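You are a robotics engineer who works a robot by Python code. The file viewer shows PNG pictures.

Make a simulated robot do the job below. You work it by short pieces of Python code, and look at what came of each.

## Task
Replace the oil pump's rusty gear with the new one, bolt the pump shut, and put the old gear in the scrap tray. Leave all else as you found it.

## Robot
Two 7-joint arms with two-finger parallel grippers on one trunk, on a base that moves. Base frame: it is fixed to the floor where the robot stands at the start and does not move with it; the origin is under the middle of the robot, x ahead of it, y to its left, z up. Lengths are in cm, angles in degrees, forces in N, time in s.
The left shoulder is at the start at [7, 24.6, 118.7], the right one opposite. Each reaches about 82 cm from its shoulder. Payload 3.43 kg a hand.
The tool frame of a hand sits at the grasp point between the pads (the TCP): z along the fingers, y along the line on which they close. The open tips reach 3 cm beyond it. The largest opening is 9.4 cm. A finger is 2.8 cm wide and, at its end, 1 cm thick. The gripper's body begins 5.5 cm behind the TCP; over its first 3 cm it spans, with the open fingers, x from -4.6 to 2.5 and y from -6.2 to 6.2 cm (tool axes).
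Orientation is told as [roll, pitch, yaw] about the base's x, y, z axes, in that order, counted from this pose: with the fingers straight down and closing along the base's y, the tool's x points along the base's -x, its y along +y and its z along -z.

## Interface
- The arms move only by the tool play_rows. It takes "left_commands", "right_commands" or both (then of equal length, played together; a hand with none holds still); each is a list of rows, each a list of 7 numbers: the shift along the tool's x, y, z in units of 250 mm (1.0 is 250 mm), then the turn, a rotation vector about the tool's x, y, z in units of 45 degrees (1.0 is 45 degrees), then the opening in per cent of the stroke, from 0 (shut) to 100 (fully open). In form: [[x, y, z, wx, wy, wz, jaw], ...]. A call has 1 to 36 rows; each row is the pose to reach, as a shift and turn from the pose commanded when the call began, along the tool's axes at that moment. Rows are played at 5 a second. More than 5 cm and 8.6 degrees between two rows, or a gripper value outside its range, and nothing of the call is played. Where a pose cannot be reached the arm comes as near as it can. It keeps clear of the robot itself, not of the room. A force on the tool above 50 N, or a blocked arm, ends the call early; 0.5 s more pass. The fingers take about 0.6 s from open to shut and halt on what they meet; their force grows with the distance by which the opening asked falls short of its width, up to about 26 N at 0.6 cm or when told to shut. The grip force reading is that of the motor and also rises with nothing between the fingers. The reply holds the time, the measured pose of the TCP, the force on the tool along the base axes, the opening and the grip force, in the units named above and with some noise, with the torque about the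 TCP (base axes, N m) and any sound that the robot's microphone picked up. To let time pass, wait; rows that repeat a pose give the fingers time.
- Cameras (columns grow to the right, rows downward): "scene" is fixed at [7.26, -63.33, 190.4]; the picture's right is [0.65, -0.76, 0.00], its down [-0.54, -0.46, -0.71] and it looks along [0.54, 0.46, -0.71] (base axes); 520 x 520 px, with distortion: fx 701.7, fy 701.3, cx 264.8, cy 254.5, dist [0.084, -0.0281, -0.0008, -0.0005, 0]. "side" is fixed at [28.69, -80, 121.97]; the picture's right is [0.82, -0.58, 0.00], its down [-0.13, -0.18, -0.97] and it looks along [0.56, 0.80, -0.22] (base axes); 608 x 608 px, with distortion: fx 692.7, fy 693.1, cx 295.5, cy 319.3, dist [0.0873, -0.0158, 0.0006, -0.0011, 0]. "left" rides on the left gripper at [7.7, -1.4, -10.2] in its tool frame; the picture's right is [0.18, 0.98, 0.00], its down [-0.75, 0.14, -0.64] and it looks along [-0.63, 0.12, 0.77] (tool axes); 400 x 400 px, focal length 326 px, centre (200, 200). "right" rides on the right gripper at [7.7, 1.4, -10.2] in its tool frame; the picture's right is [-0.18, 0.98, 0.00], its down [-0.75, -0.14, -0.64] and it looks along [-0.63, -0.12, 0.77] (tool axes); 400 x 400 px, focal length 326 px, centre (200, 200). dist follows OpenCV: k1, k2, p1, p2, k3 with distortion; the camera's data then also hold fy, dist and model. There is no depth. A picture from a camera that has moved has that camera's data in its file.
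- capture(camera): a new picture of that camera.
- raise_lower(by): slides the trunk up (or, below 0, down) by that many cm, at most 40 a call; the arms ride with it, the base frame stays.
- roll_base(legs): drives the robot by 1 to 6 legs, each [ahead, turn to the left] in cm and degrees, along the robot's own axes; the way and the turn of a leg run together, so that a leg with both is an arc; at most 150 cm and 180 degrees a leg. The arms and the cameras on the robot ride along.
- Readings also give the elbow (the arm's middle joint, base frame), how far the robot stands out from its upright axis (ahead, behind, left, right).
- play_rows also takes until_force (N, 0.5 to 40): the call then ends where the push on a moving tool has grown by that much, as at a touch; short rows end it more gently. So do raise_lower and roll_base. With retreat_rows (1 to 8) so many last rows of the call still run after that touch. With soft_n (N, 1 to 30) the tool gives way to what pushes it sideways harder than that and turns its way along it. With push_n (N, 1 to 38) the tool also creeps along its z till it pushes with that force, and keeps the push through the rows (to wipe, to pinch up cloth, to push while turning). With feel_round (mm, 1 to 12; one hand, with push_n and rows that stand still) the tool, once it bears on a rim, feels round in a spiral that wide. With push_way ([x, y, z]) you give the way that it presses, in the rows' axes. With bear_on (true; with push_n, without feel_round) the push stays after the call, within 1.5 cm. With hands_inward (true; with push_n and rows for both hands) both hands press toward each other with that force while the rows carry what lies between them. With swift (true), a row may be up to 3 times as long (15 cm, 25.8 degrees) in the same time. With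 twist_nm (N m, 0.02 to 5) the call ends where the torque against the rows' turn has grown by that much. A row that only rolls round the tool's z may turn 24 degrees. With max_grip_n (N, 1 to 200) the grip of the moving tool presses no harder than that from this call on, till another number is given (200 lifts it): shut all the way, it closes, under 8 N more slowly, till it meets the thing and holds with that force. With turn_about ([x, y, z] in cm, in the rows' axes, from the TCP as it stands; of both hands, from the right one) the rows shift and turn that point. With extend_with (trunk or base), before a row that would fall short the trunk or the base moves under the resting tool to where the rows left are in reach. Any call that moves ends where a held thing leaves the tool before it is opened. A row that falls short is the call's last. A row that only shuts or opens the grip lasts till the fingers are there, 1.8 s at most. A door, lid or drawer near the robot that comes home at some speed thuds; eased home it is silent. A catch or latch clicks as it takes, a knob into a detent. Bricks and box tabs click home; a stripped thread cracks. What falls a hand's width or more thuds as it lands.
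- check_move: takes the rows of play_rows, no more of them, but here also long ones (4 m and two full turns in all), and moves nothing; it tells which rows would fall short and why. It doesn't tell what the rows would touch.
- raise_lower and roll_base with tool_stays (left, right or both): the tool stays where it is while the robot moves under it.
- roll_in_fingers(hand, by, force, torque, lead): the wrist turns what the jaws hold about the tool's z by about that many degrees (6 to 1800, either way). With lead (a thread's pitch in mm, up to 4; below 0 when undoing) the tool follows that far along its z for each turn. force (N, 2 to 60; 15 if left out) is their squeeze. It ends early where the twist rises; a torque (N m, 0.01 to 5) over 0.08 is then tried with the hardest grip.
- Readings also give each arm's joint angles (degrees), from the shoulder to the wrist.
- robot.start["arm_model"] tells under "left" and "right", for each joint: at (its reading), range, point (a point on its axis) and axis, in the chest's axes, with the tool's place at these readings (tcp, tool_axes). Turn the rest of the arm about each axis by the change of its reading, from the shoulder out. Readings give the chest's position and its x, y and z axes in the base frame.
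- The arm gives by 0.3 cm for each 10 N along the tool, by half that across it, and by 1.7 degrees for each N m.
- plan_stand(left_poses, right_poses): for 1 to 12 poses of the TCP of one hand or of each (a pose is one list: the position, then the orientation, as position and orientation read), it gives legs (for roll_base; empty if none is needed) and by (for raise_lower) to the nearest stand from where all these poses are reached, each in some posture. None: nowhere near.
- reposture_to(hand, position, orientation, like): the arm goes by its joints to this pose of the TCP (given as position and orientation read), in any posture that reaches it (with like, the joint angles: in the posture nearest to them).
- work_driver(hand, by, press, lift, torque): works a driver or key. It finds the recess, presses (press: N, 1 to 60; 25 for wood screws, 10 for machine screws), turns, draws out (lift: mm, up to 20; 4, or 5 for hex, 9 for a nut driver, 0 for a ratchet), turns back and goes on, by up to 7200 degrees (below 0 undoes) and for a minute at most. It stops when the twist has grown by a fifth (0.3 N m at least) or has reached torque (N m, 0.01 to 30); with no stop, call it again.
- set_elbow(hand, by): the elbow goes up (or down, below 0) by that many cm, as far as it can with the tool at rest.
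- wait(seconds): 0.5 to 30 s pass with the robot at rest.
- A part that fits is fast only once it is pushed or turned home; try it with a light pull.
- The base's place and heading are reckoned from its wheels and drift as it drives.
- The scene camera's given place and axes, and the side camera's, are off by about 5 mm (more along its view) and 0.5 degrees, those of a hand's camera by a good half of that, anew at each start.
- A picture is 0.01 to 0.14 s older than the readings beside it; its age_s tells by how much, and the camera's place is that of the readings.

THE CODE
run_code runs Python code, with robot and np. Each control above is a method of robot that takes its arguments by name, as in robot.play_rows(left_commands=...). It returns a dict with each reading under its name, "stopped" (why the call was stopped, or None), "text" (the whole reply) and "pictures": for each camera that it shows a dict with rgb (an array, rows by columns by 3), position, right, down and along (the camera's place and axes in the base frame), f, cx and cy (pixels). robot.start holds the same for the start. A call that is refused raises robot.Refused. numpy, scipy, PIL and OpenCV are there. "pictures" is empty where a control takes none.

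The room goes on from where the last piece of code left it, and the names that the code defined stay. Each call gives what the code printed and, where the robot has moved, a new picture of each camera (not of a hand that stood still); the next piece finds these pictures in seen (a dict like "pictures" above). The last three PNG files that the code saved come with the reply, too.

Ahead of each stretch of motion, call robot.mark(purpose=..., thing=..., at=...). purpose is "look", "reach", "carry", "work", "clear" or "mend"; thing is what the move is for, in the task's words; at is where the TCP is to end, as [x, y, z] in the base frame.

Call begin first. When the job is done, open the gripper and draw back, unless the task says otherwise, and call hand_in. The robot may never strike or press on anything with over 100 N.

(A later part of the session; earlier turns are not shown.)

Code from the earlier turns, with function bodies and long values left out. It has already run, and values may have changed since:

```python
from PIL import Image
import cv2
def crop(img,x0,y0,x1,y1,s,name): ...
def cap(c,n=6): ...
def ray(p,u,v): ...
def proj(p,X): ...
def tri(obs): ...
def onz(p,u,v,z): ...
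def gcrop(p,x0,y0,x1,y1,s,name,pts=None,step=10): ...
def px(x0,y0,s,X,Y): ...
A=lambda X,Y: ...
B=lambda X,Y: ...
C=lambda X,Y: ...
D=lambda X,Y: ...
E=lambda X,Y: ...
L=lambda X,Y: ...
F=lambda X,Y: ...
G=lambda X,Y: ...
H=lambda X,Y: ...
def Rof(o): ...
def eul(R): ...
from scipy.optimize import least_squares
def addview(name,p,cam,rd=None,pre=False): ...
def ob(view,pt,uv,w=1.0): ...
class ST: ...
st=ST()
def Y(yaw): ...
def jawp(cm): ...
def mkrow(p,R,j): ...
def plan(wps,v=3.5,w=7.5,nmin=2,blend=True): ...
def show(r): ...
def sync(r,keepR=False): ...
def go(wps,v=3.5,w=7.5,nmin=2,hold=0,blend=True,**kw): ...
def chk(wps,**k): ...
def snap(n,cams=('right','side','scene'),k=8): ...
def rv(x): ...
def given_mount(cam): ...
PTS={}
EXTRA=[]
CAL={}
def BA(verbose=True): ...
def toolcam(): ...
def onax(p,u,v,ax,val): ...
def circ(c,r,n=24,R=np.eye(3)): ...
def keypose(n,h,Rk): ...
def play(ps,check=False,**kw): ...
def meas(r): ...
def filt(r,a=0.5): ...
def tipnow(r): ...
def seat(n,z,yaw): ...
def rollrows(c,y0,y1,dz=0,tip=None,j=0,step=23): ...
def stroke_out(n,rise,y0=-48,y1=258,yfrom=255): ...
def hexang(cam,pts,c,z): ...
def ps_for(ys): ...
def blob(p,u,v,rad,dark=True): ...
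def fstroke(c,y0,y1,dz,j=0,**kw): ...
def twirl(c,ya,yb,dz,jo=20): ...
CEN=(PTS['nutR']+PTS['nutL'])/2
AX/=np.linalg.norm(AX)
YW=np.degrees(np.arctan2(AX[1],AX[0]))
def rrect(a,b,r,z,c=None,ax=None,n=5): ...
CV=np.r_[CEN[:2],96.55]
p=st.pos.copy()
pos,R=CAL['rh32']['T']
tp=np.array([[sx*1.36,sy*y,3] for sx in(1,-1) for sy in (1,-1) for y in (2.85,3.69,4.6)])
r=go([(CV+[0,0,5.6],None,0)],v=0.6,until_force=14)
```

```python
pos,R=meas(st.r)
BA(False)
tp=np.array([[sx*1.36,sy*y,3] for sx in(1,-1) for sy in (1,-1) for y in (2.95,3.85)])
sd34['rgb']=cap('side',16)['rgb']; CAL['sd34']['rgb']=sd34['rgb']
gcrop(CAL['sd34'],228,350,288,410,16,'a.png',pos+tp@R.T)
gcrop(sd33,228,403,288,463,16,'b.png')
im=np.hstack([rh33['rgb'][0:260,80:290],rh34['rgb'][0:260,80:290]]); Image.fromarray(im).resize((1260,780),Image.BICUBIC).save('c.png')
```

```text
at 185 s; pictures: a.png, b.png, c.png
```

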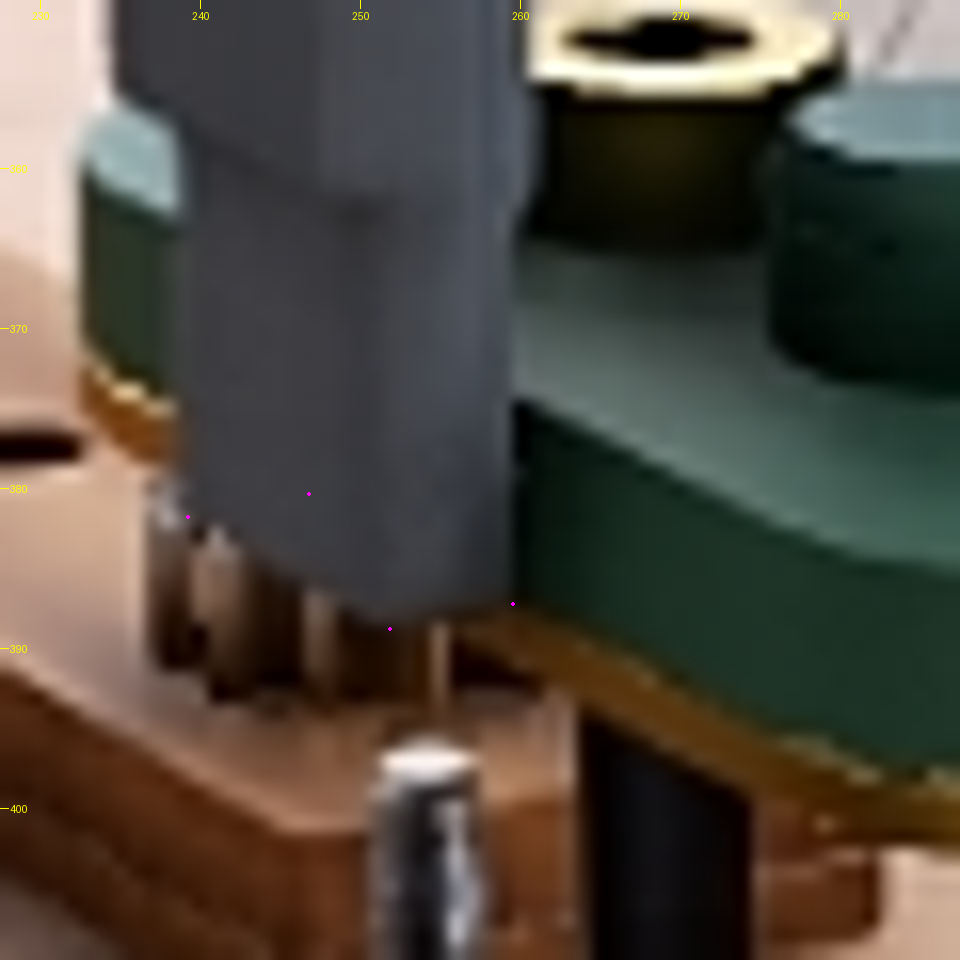

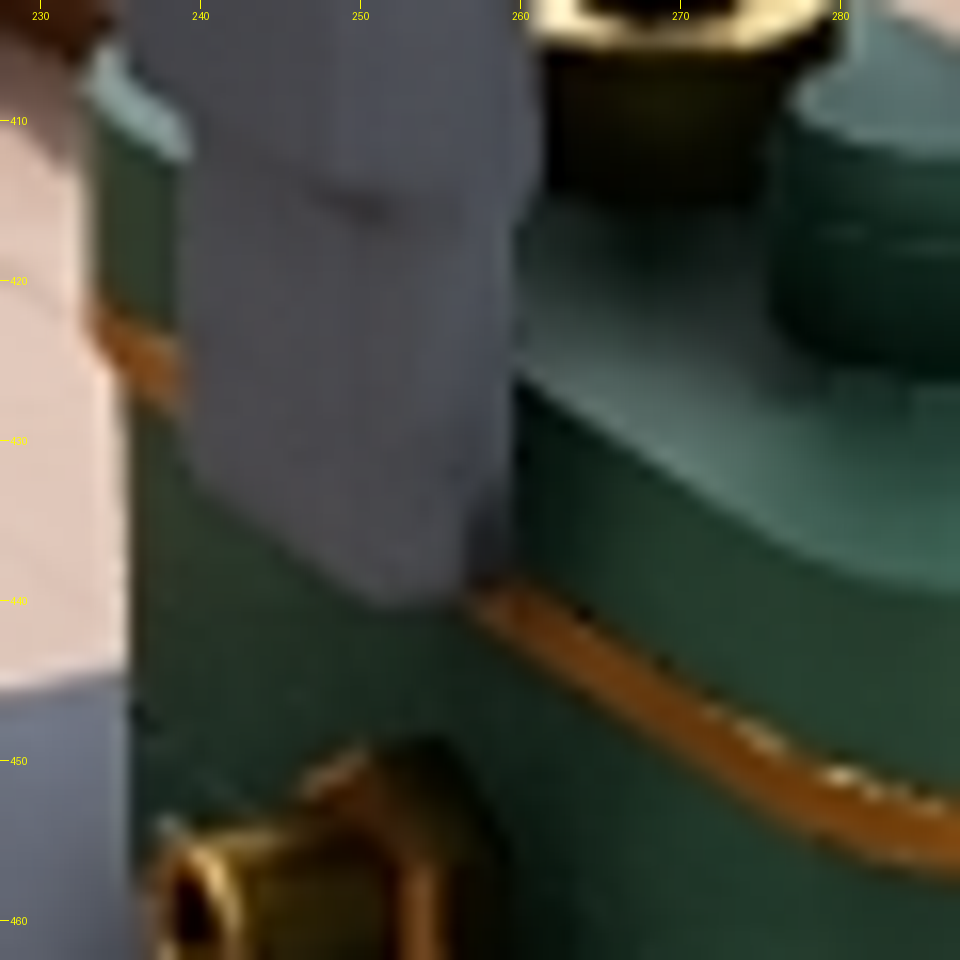

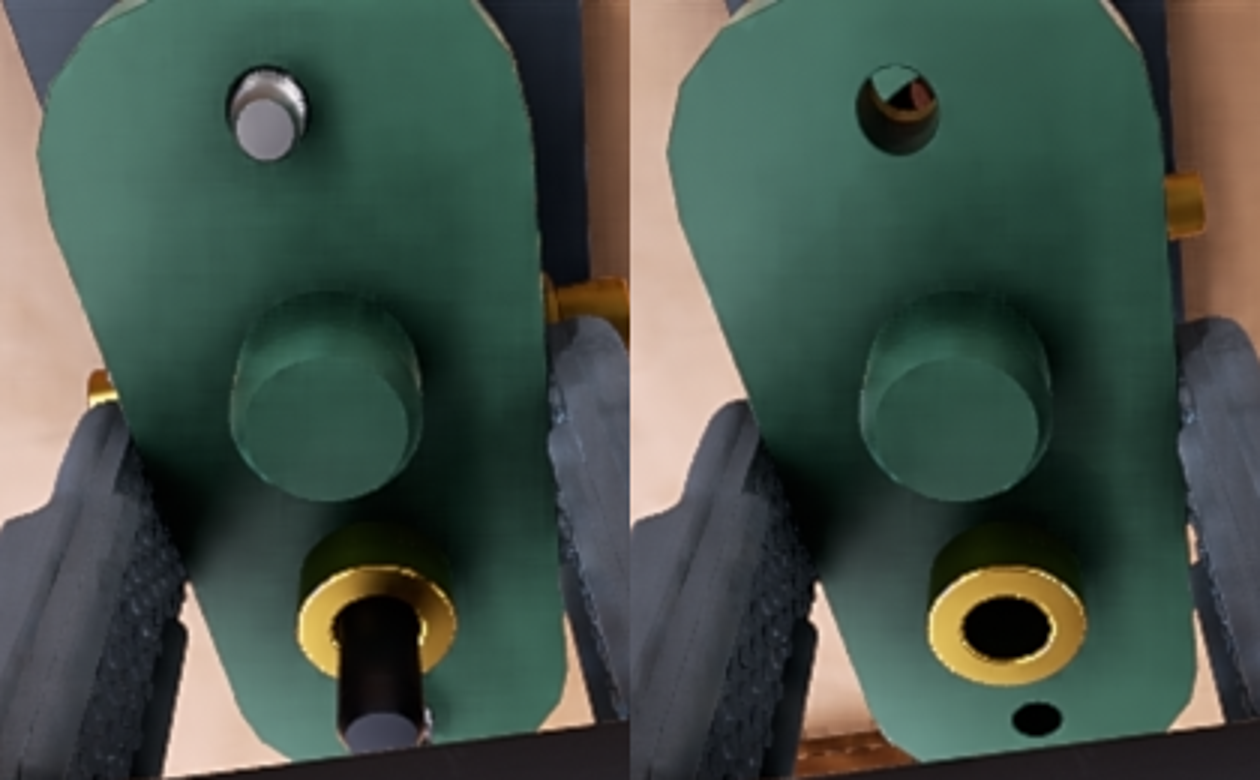

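```python
a=cap('right',16); sa=cap('side',16)
r=robot.wait(seconds=1.5); show(r)
b=cap('right',16); sb=cap('side',16)
def shift(A,B,x0,y0,x1,y1):
    f=lambda p:cv2.GaussianBlur(p['rgb'].astype(np.float32).mean(2),(0,0),0.8)[y0:y1,x0:x1].copy()
    w=np.eye(2,3,dtype=np.float32)
    cc,w=cv2.findTransformECC(f(A),f(B),w,cv2.MOTION_TRANSLATION,(3,100,1e-6),None,1); return w[:,2].round(3),round(cc,3)
for A_,B_ in((a,b),(rh33,a),(rh34,a)):
    print('bush',shift(A_,B_,175,180,192,225),shift(A_,B_,178,178,236,196),'hole',shift(A_,B_,150,42,190,58),'body',shift(A_,B_,268,258,300,288))
print(shift(sa,sb,285,394,325,406),shift(sa,sb,285,365,325,390))
```

```text
t 186.5 pos [67.43, -21.54, 102.04] ori [0.1, -0.2, 87.3] F [-0.3, 0.6, -9.7] T [0.01, 0.02, 0.02] open 5.79 grip 26.1 q [137.9, 79.7, 44.0, 128.7, -50.2, -104.3, 2.8] trunk 7.0 stopped None
   >> right_mean force: [0.19, 0.06, -9.49]
bush (array([0.031, 0.008], dtype=float32), 1.0) (array([ 0.001, -0.019], dtype=float32), 1.0) hole (array([-0.001,  0.016], dtype=float32), 1.0) body (array([ 0.008, -0.004], dtype=float32), 0.999)
Traceback (most recent call last):
  File "code47", line 10, in <module>
    print('bush',shift(A_,B_,175,180,192,225),shift(A_,B_,178,178,236,196),'hole',shift(A_,B_,150,42,190,58),'body',shift(A_,B_,268,258,300,288))
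                                                                                  ~~~~~^^^^^^^^^^^^^^^^^^^^^
  File "code47", line 8, in shift
    cc,w=cv2.findTransformECC(f(A),f(B),w,cv2.MOTION_TRANSLATION,(3,100,1e-6),None,1); return w[:,2].round(3),round(cc,3)
         ~~~~~~~~~~~~~~~~~~~~^^^^^^^^^^^^^^^^^^^^^^^^^^^^^^^^^^^^^^^^^^^^^^^^^^^^^^^^
cv2.error: OpenCV(4.12.0) /io/opencv/modules/video/src/ecc.cpp:589: error: (-7:Iterations do not converge) The algorithm stopped before its convergence. The correlation is going to be minimized. Images may be uncorrelated or non-overlapped in function 'findTransformECC'
at 186 s; pictures: scene, side
```

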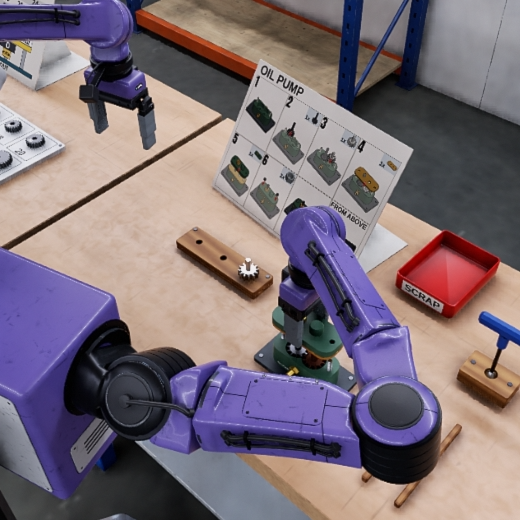

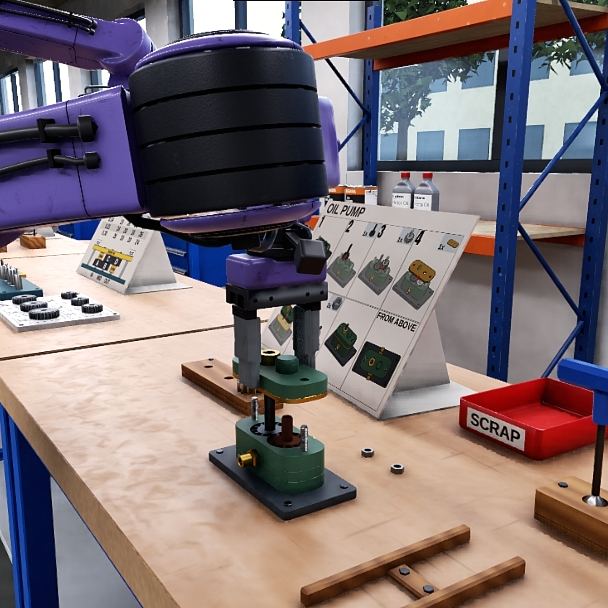

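```python
filt(r,0.6)
RS=np.array([70.2,-44.68,92.85]); p=st.pos.copy()
r=go([(p+[0,0,1.2],None,0),(p+[0.3,-3,1.4],None,0),([69.2,-36,102.5],None,0),(RS+[0,0.3,5],None,0),(RS+[0,0,0.7],None,0)],v=1.8); filt(r,0.6)
snap(35)
gcrop(sd35,330,440,530,590,5,'a.png'); gcrop(rh35,0,0,400,280,3,'b.png',None,20); gcrop(sd35,225,375,335,465,9,'c.png')
```

```text
t 190.5 pos [70.2, -44.68, 93.68] ori [0.1, -0.2, 87.4] F [0.9, -0.2, -10.5] T [0.01, 0.03, 0.0] open 5.79 grip 26.2 q [143.4, 111.8, 39.5, 105.8, -66.9, -117.5, -34.6] trunk 7.0 stopped None
   >> right joints allow a turn about the tool's z of: [210.0, -150.0]
at 191 s; pictures: scene, right, side, a.png, b.png, c.png
```

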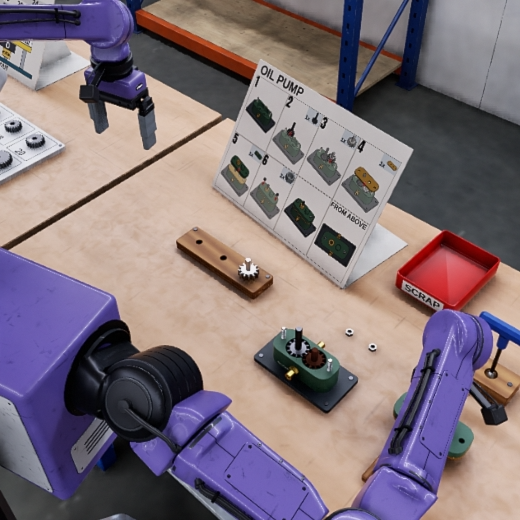

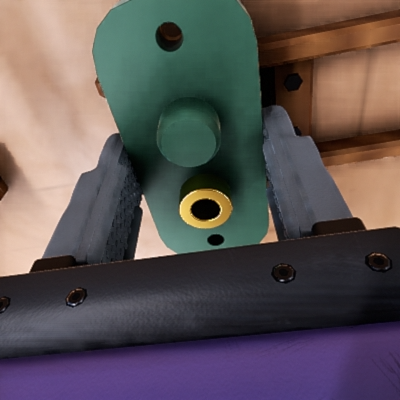

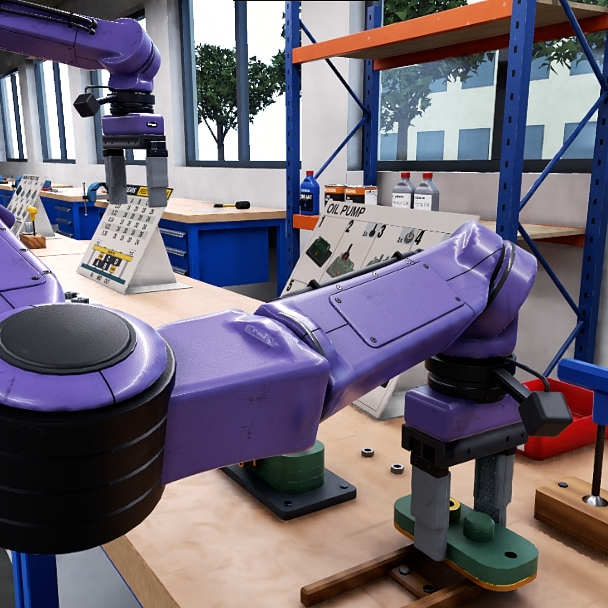

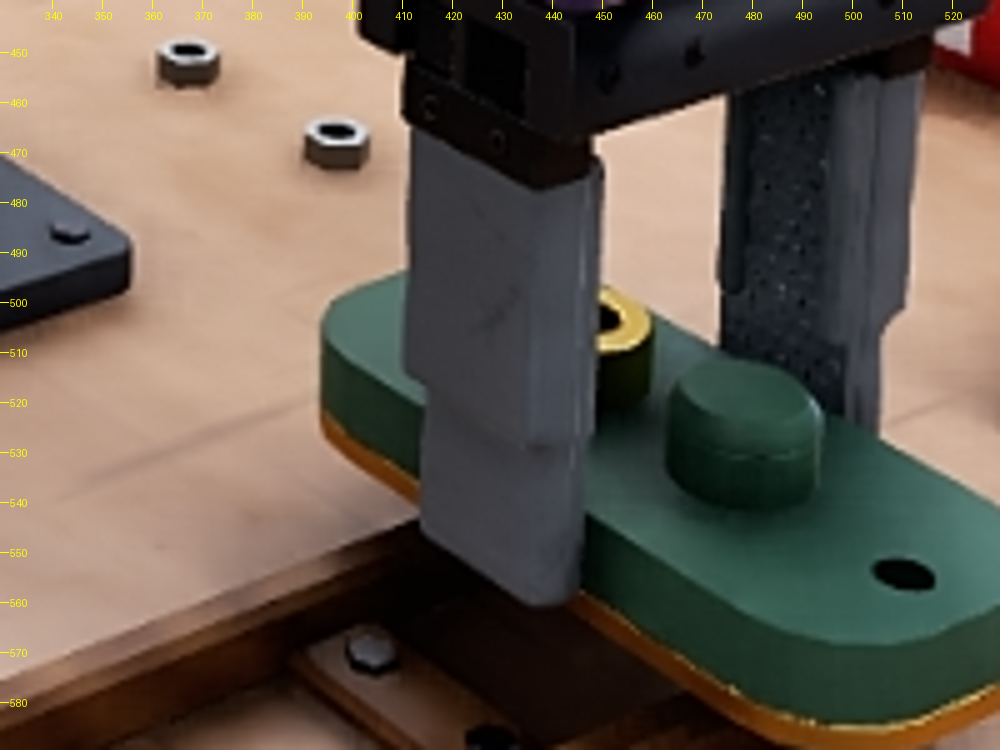

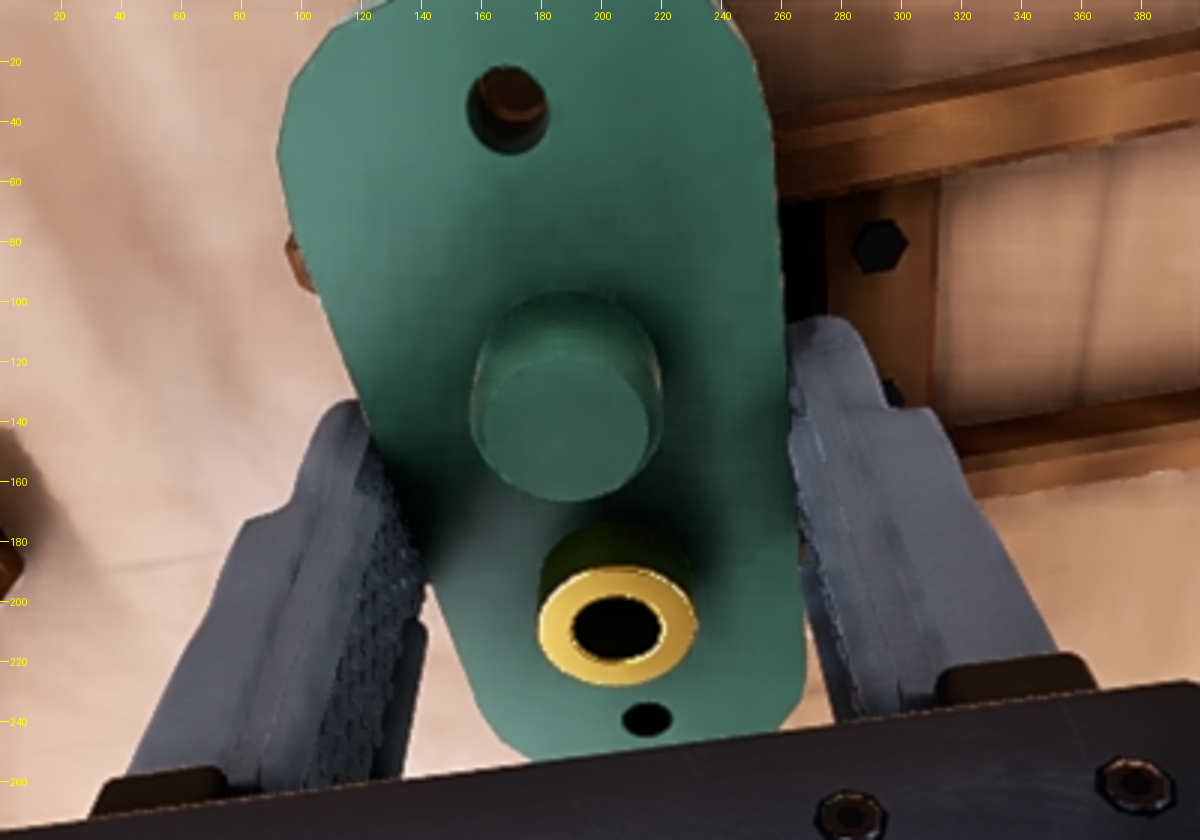

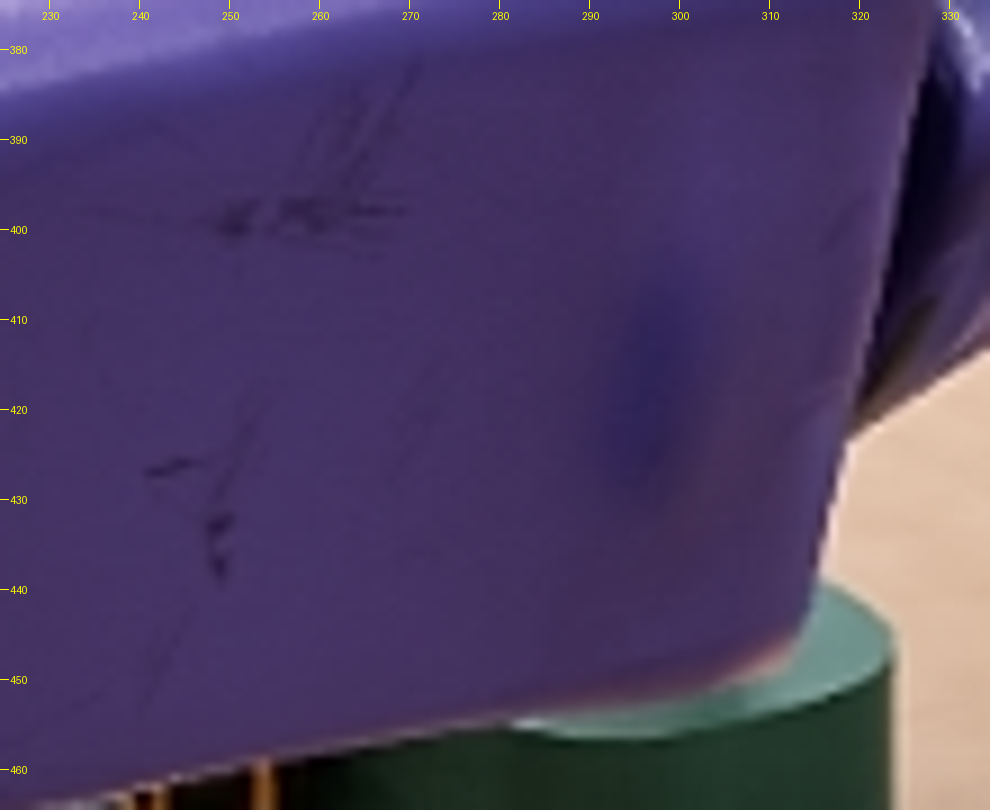

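```python
r=go([(RS+[0,0,-0.5],None,0)],v=0.25,until_force=7); print(r['right_elbow'])
if r['right_ft_force'][2]>-7:
    RSr=meas(r)
    robot.mark(purpose='clear',thing='pump cover',at=list(st.pos+[0,0,5]))
    r=go([(st.pos,None,76)],nmin=1)
    snap(36)
    gcrop(rh36,0,0,400,280,3,'b.png',None,20)
gcrop(sc35,270,315,345,385,14,'a.png')
```

```text
t 192.5 pos [70.11, -44.62, 92.84] ori [0.1, -0.1, 87.4] F [-0.7, -0.2, -6.7] T [-0.06, -0.06, -0.03] open 5.79 grip 26.5 q [143.3, 112.0, 38.5, 105.5, -68.4, -115.7, -35.7] trunk 7.0 stopped stopped in row 7 (right hand): the force on the tool changed by as much as was asked; the commanded pose now lies on the row's line, as far along as the tool got
   >> right joints allow a turn about the tool's z of: [210.0, -150.0]
   >> stopped in row 7 (right hand): the force on the tool changed by as much as was asked; the commanded pose now lies on the row's line, as far along as the tool got
[37.05, -49.45, 110.3]
t 193.4 pos [70.21, -44.52, 92.91] ori [0.1, -0.1, 87.4] F [0.2, 0.5, 0.0] T [0.0, 0.01, 0.01] open 7.1 grip 0.0 q [143.2, 111.9, 38.5, 105.5, -68.3, -115.6, -35.7] trunk 7.0 stopped None
   >> right_mean force: [0.19, 0.16, -2.52]
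   >> right joints allow a turn about the tool's z of: [210.0, -150.0]
at 193 s; pictures: scene, right, side, b.png, a.png
```

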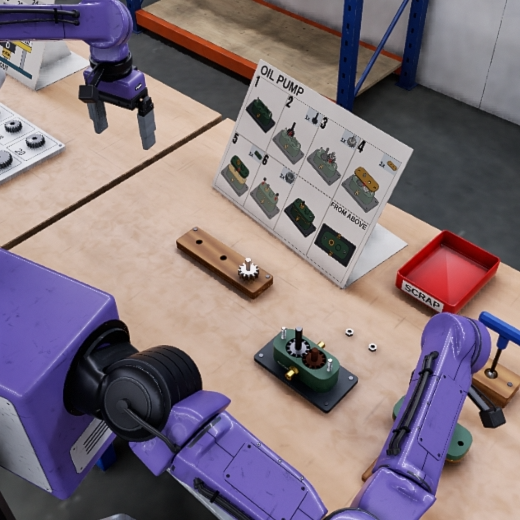

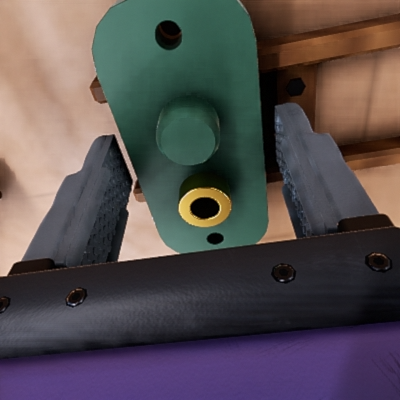

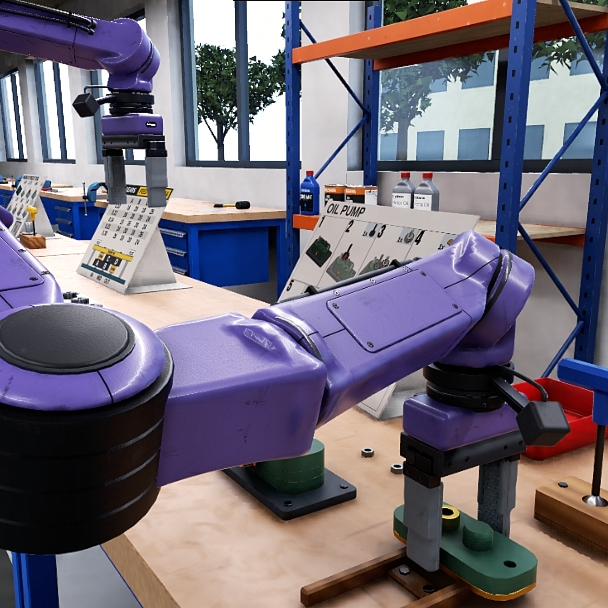

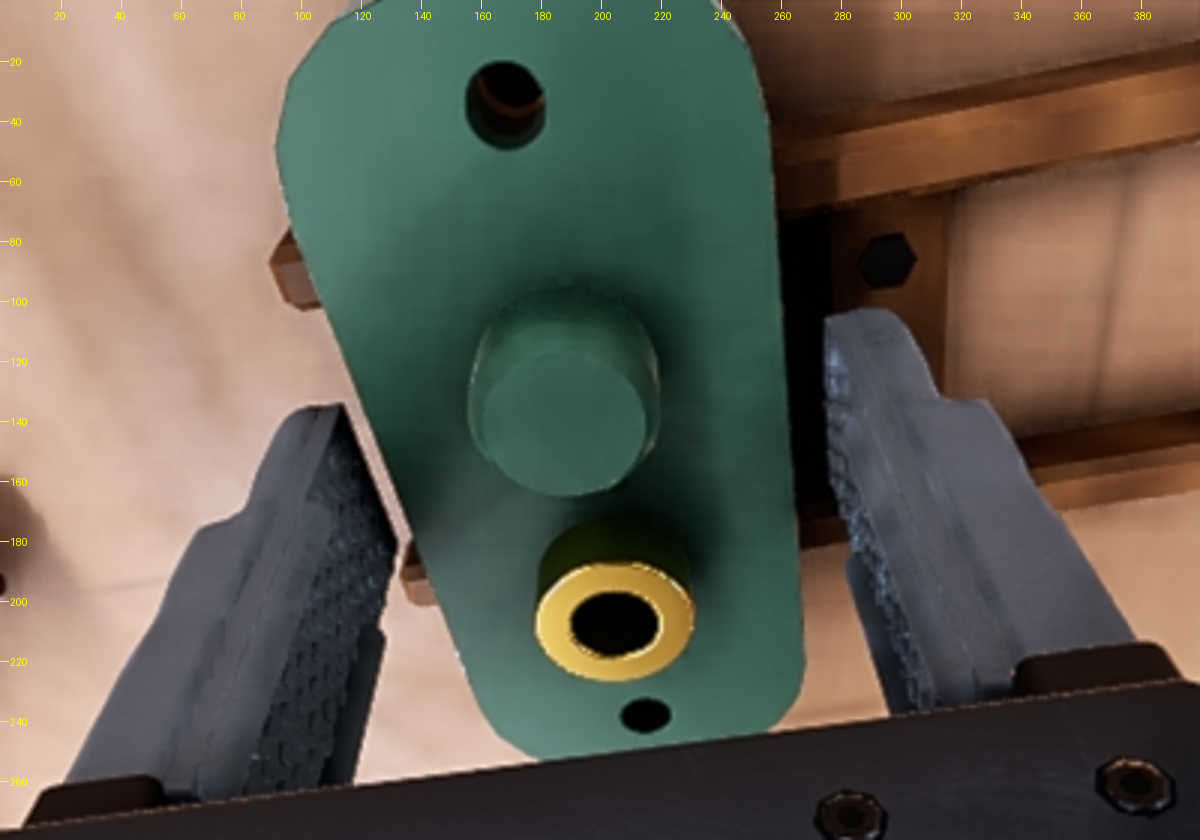

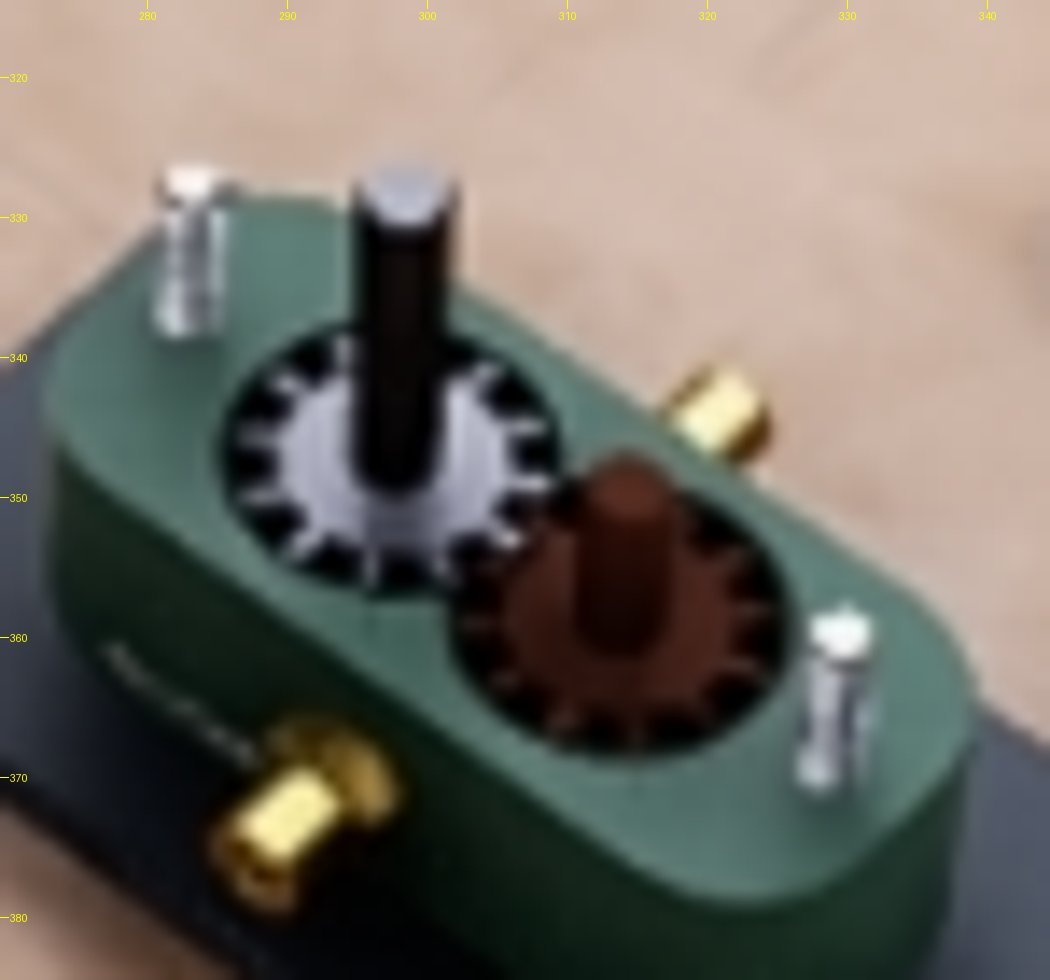

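```python
CEN=(PTS['studR']+PTS['studL'])/2; IDL=CEN-1.8*AX; DRV=CEN+1.8*AX; print(IDL,DRV)
filt(st.r,0.5)
GI=np.r_[IDL[:2],96.65]
robot.mark(purpose='reach',thing='rusty gear',at=list(GI))
p=st.pos.copy()
r=go([(p+[0,0,5],None,76),(p+[-0.5,4,9.5],Y(YW),60),(GI+[0,-2.5,6.5],None,32),(GI+[0,0,3.2],None,32)],v=2.8)
snap(37)
gcrop(rh37,120,40,280,240,5,'a.png'); gcrop(sd37,225,365,335,465,9,'b.png')
```

```text
[ 67.30577364 -23.32603961  95.58523025] [ 67.45670238 -19.72920482  95.58523025]
t 197.1 pos [67.34, -23.52, 99.85] ori [0.3, 0.3, 87.6] F [0.2, 0.5, -0.5] T [-0.01, 0.02, 0.03] open 3.01 grip 0.0 q [131.0, 84.9, 47.8, 128.9, -54.8, -105.6, 0.1] trunk 7.0 stopped None
   >> right joints allow a turn about the tool's z of: [170.0, -170.0]
at 197 s; pictures: scene, right, side, a.png, b.png
```

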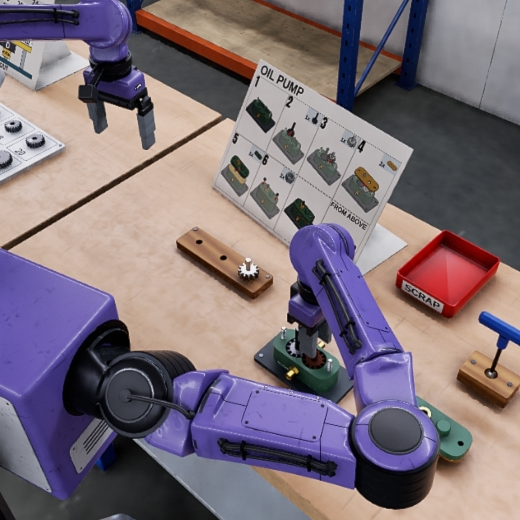

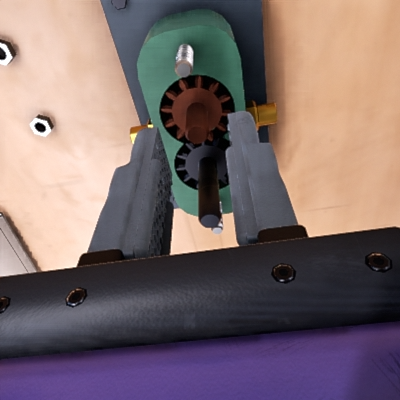

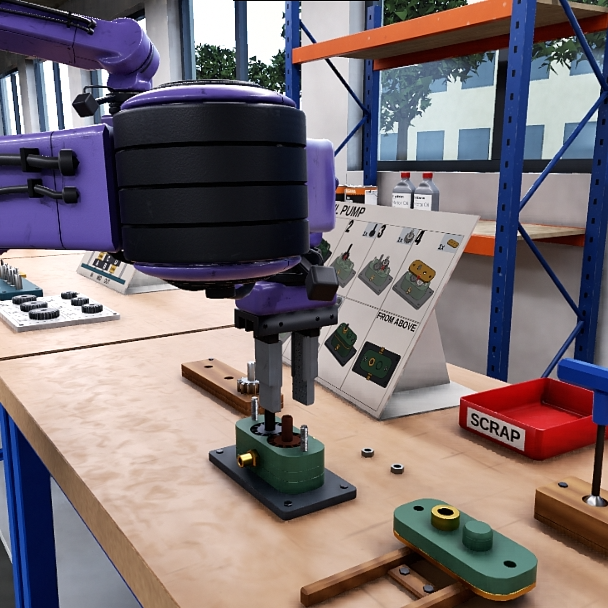

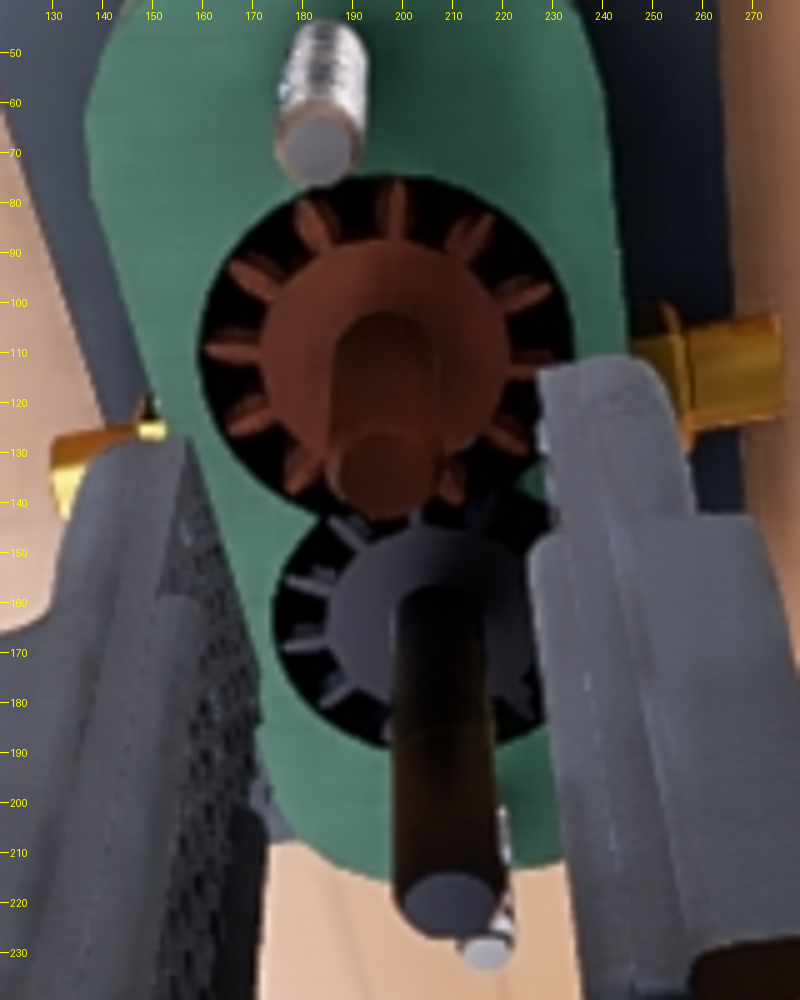

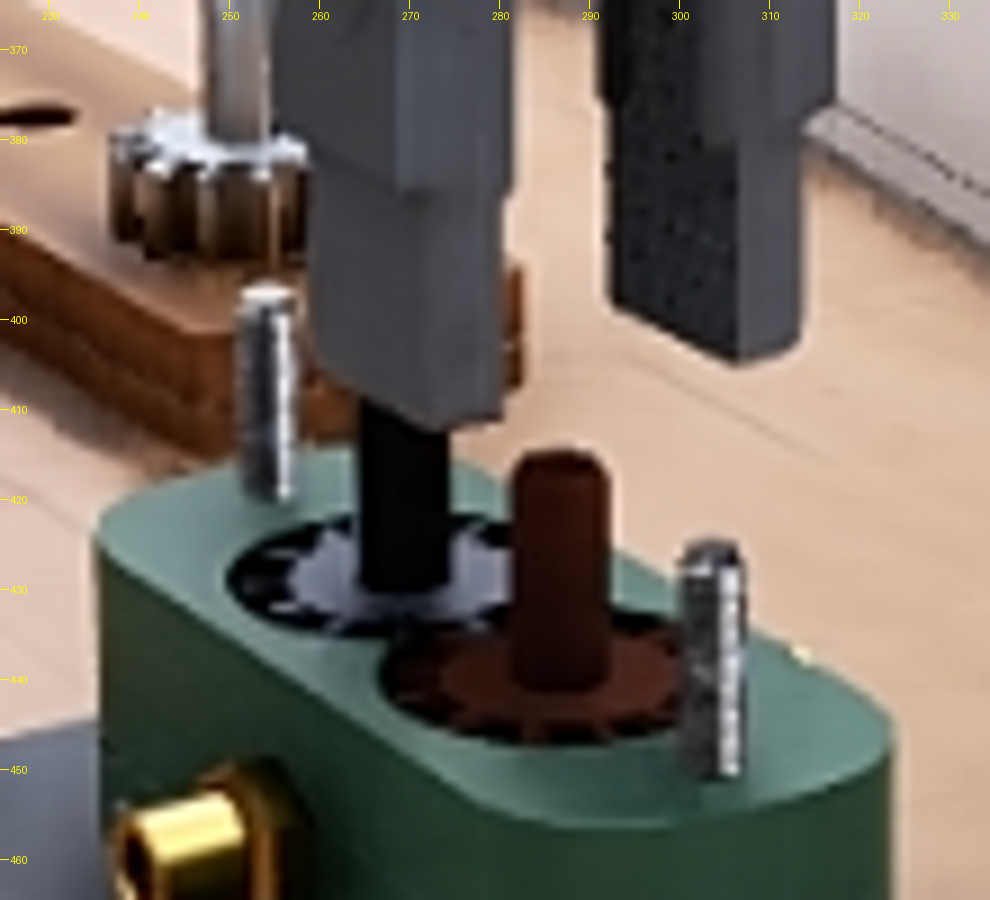

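```python
for k,q in dict(studR=(318,149),studL=(486,953),shaft=(449,903),idltop=(384,473)).items(): ob('rh37',k,px(120,40,5,*q),0.7)
ob('sd37','idltop',px(225,365,9,561,461),0.7); ob('sc35','idltop',px(270,315,14,627,485),0.5)
BA(False); print({k:PTS[k].round(2) for k in ['studR','studL','idltop','shaft']})
pos,R=CAL['rh37']['T'];print(pos,eul(R))
def phase(cam,pts,z,c=None):
    X=np.array([onz(cam,*q,z) for q in pts])[:,:2]
    if c is None:
        s=least_squares(lambda q:np.linalg.norm(X-q[:2],axis=1)-q[2],np.r_[X.mean(0),2]); c=s.x[:2]; print('circle',s.x.round(2))
    a=np.arctan2(*(X-c[:2]).T[::-1]); print(np.degrees(a).round(1)%30)
    return np.degrees(np.angle(np.exp(12j*a).mean())/12)%30
phI=phase(CAL['rh37'],[px(120,40,5,*q) for q in [(397,180),(491,214),(548,288),(525,447),(286,490),(225,429),(207,348),(232,265),(304,201)]],92.85); print(phI)
phD=phase(CAL['rh37'],[px(120,40,5,*q) for q in [(331,519),(287,579),(285,648),(322,703),(531,717)]],92.85,DRV); print(phD)
tr=[tri([(CAL['sc'],*a),(CAL['sd'],*px(440,340,4,*b))])[0] for a,b in [((397,272),(84,232)),((452,306),(402,358)),((445,231),(420,150))]]; print(tr)
st.pos=pos.copy(); st.R=R.copy()
GI=np.r_[IDL[:2],96.6]
r=go([(GI,Y(YW),26)],v=1.4); filt(r,0.5)
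r=go([(GI,None,0)],nmin=1,hold=1); GIr=meas(r)
snap(38,('right','side'))
robot.mark(purpose='carry',thing='rusty gear',at=[98.5,-29.7,94.2])
r=go([(GI+[0,0,4],None,0)],v=0.6,until_force=6)
snap(39)
gcrop(rh39,120,40,280,240,5,'a.png'); gcrop(sd39,225,365,335,465,9,'b.png')
```

```text
{'studR': array([ 67.16, -26.63,  95.56]), 'studL': array([ 67.61, -16.45,  95.56]), 'idltop': array([ 67.33, -23.38,  95.5 ]), 'shaft': array([ 67.48, -19.75,  98.03])}
[ 67.25585147 -23.46423035  99.88097645] [ 0.27594721  0.28102616 87.67196035]
circle [ 67.34 -23.36   2.01]
[12.6 12.2 12.  13.8 11.4 11.5 12.6 12.9 11.7]
12.303027223549924
[28.5 27.7 27.4 26.  26.9]
27.299104517544084
[array([ 94.57, -23.03,  91.8 ]), array([ 93.6 , -35.4 ,  91.85]), array([110.07, -24.4 ,  92.08])]
t 198.4 pos [67.39, -23.24, 96.45] ori [-0.1, 0.1, 87.6] F [-1.7, 0.1, -0.9] T [0.02, -0.01, -0.02] open 2.4 grip 0.1 q [127.4, 83.9, 45.1, 128.5, -62.0, -98.1, -2.7] trunk 7.0 stopped None
   >> right joints allow a turn about the tool's z of: [170.0, -170.0]
t 199.7 pos [67.31, -23.26, 96.5] ori [-0.3, -0.3, 87.7] F [-0.1, 0.0, 0.8] T [0.0, 0.07, 0.01] open 1.11 grip 26.0 q [127.5, 84.4, 45.1, 128.6, -62.1, -98.1, -2.9] trunk 7.0 stopped None
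   >> right joints allow a turn about the tool's z of: [170.0, -170.0]
t 202.0 pos [67.46, -23.4, 100.73] ori [-0.3, -0.3, 87.7] F [0.9, 0.0, -1.5] T [-0.01, 0.01, 0.0] open 1.11 grip 26.5 q [132.5, 85.2, 47.8, 129.0, -53.7, -106.4, 0.4] trunk 7.0 stopped None
   >> right joints allow a turn about the tool's z of: [170.0, -170.0]
at 202 s; pictures: scene, right, side, a.png, b.png
```

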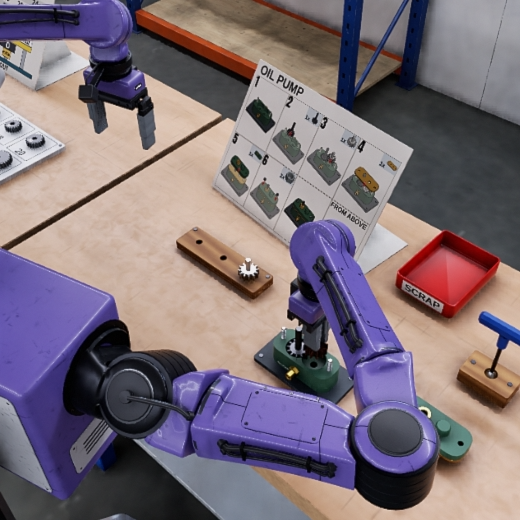

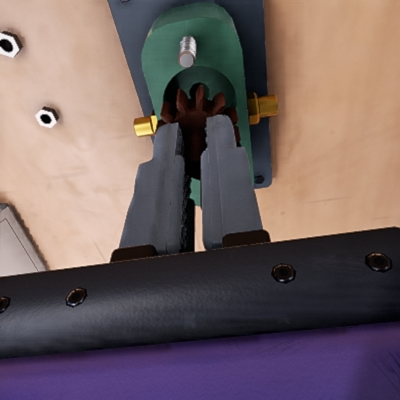

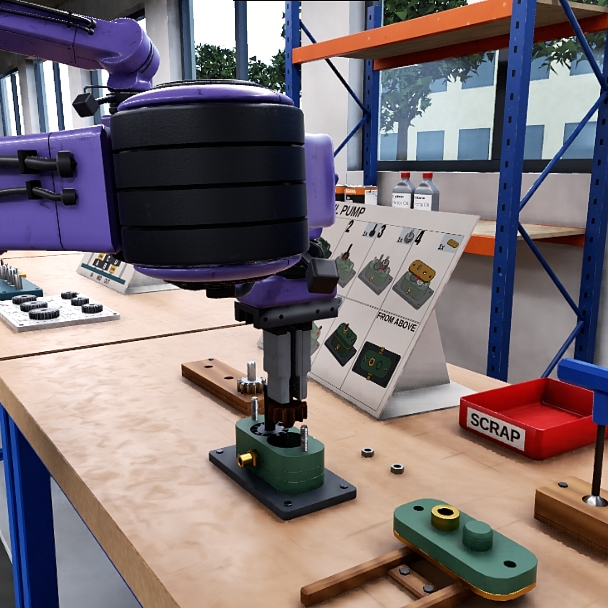

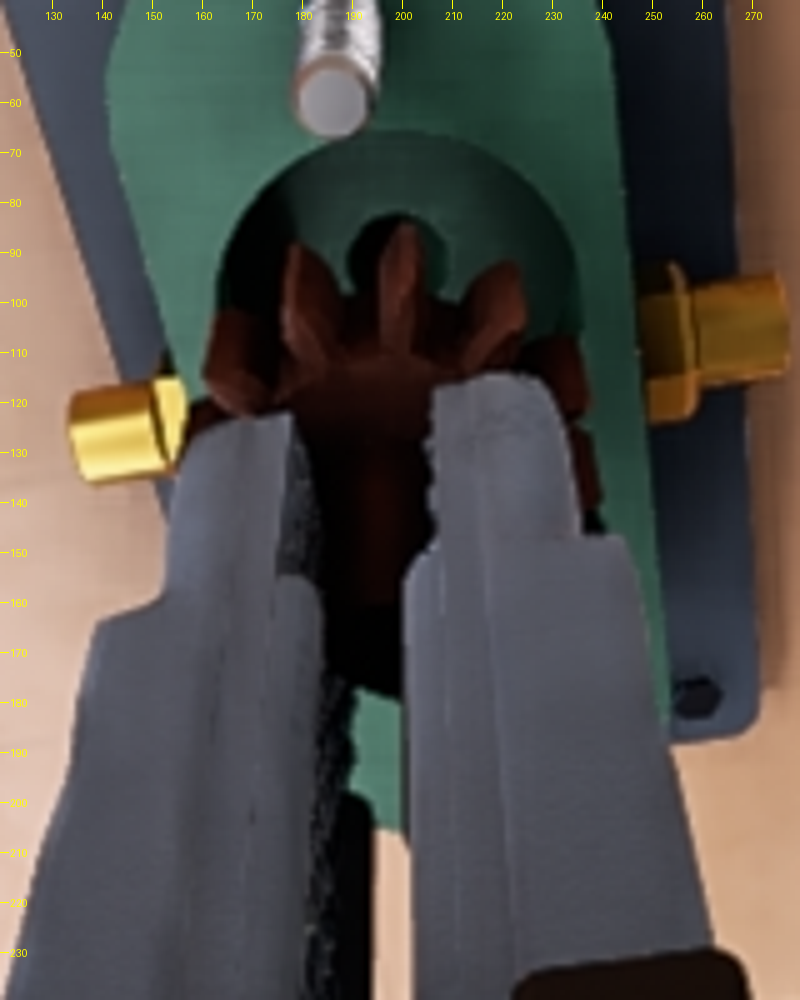

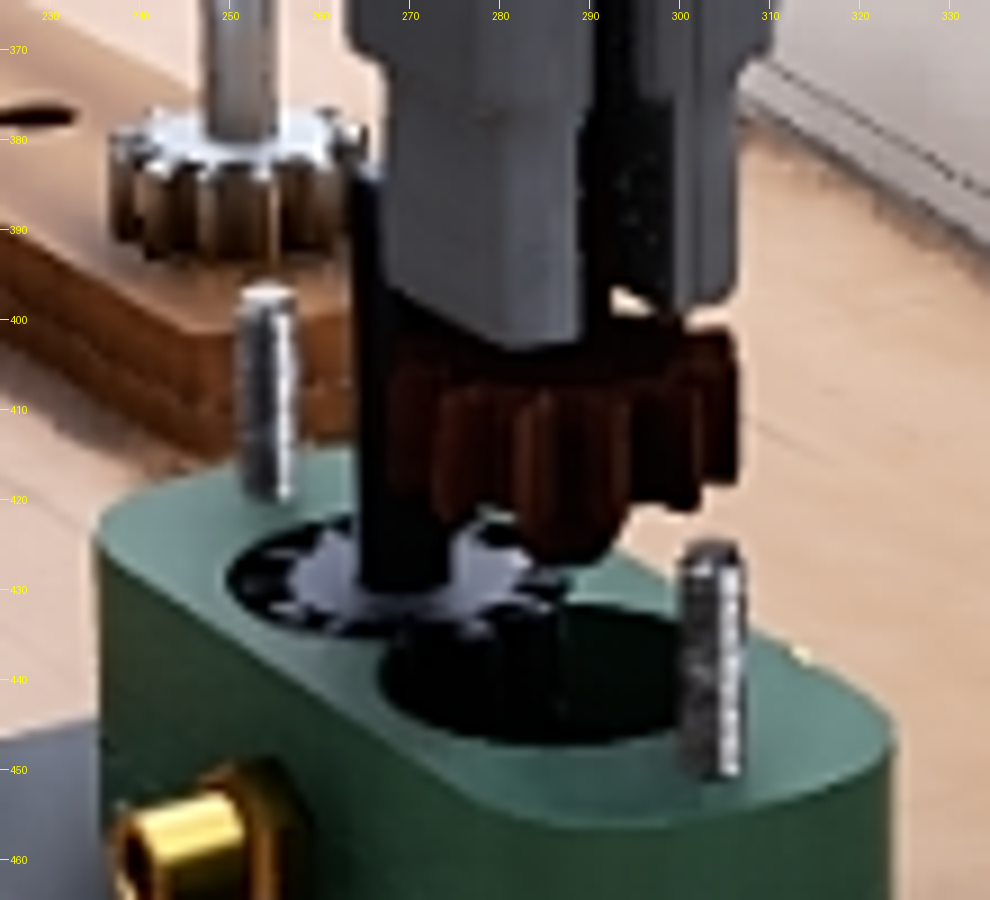

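```python
filt(st.r,0.5)
RT=rv([0,-27,0])@Y(86); TT=np.array([100.7,-29.7,88.6])-RT@[0,0,6.3]; print(TT)
p=st.pos.copy()
wp=[(p+[0.5,0,3],None,0),(p+[8,-2,4],None,0),(TT+[-4,0,9],RT,0),(TT+[0,0,5],None,0),(TT+[0,0,1],None,0)]
chk(wp+[(TT+[0,0,-.5],None,0)],v=2.8)
```

```text
[ 97.83985985 -29.7         94.2133411 ]
every row is in reach
at 202 s; pictures: scene, side
```

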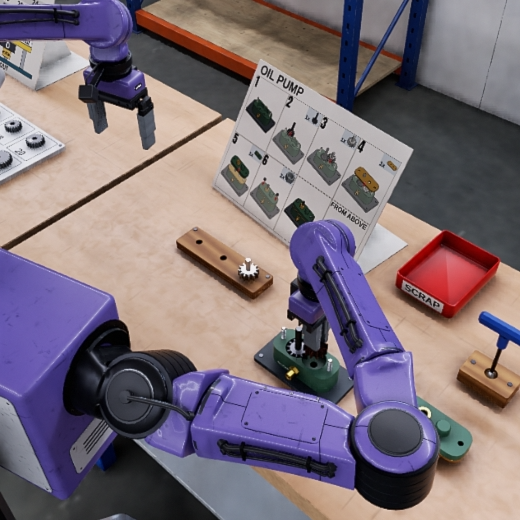

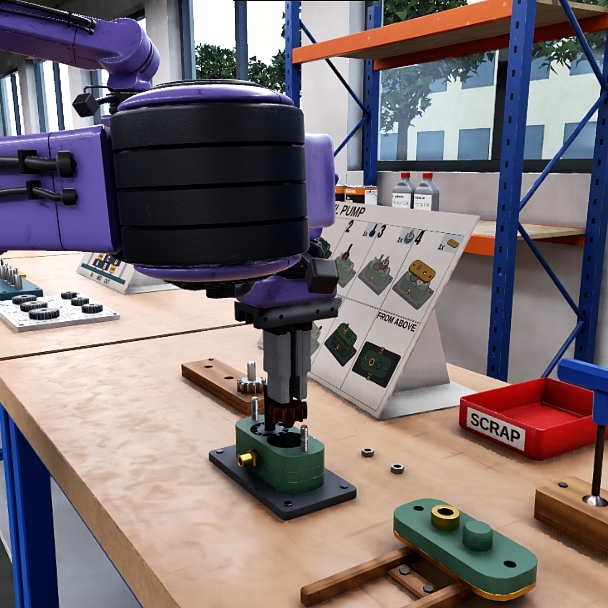

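```python
r=go(wp,v=2.8); filt(r,0.5)
r=go([(TT+[0,0,-0.6],None,0)],v=0.3,until_force=2.5)
snap(40)
gcrop(sc40,270,315,345,385,14,'a.png')
```

```text
t 205.8 pos [97.76, -29.49, 95.29] ori [-26.8, -1.8, 86.7] F [-0.6, -0.4, -2.3] T [0.01, 0.01, 0.01] open 1.11 grip 25.8 q [104.2, 51.9, 53.9, 67.4, -70.4, -54.1, -43.5] trunk 7.0 stopped None
   >> right joints allow a turn about the tool's z of: [280.0, -130.0]
t 207.6 pos [97.87, -29.68, 94.02] ori [-26.9, -1.8, 86.6] F [0.0, -0.1, -1.1] T [0.02, 0.02, 0.01] open 1.11 grip 26.4 q [103.0, 51.3, 53.4, 66.5, -70.3, -52.5, -44.1] trunk 7.0 stopped stopped in row 6 (right hand): the force on the tool changed by as much as was asked; the commanded pose now lies on the row's line, as far along as the tool got
   >> right joints allow a turn about the tool's z of: [280.0, -130.0]
   >> stopped in row 6 (right hand): the force on the tool changed by as much as was asked; the commanded pose now lies on the row's line, as far along as the tool got
at 208 s; pictures: scene, right, side, a.png
```

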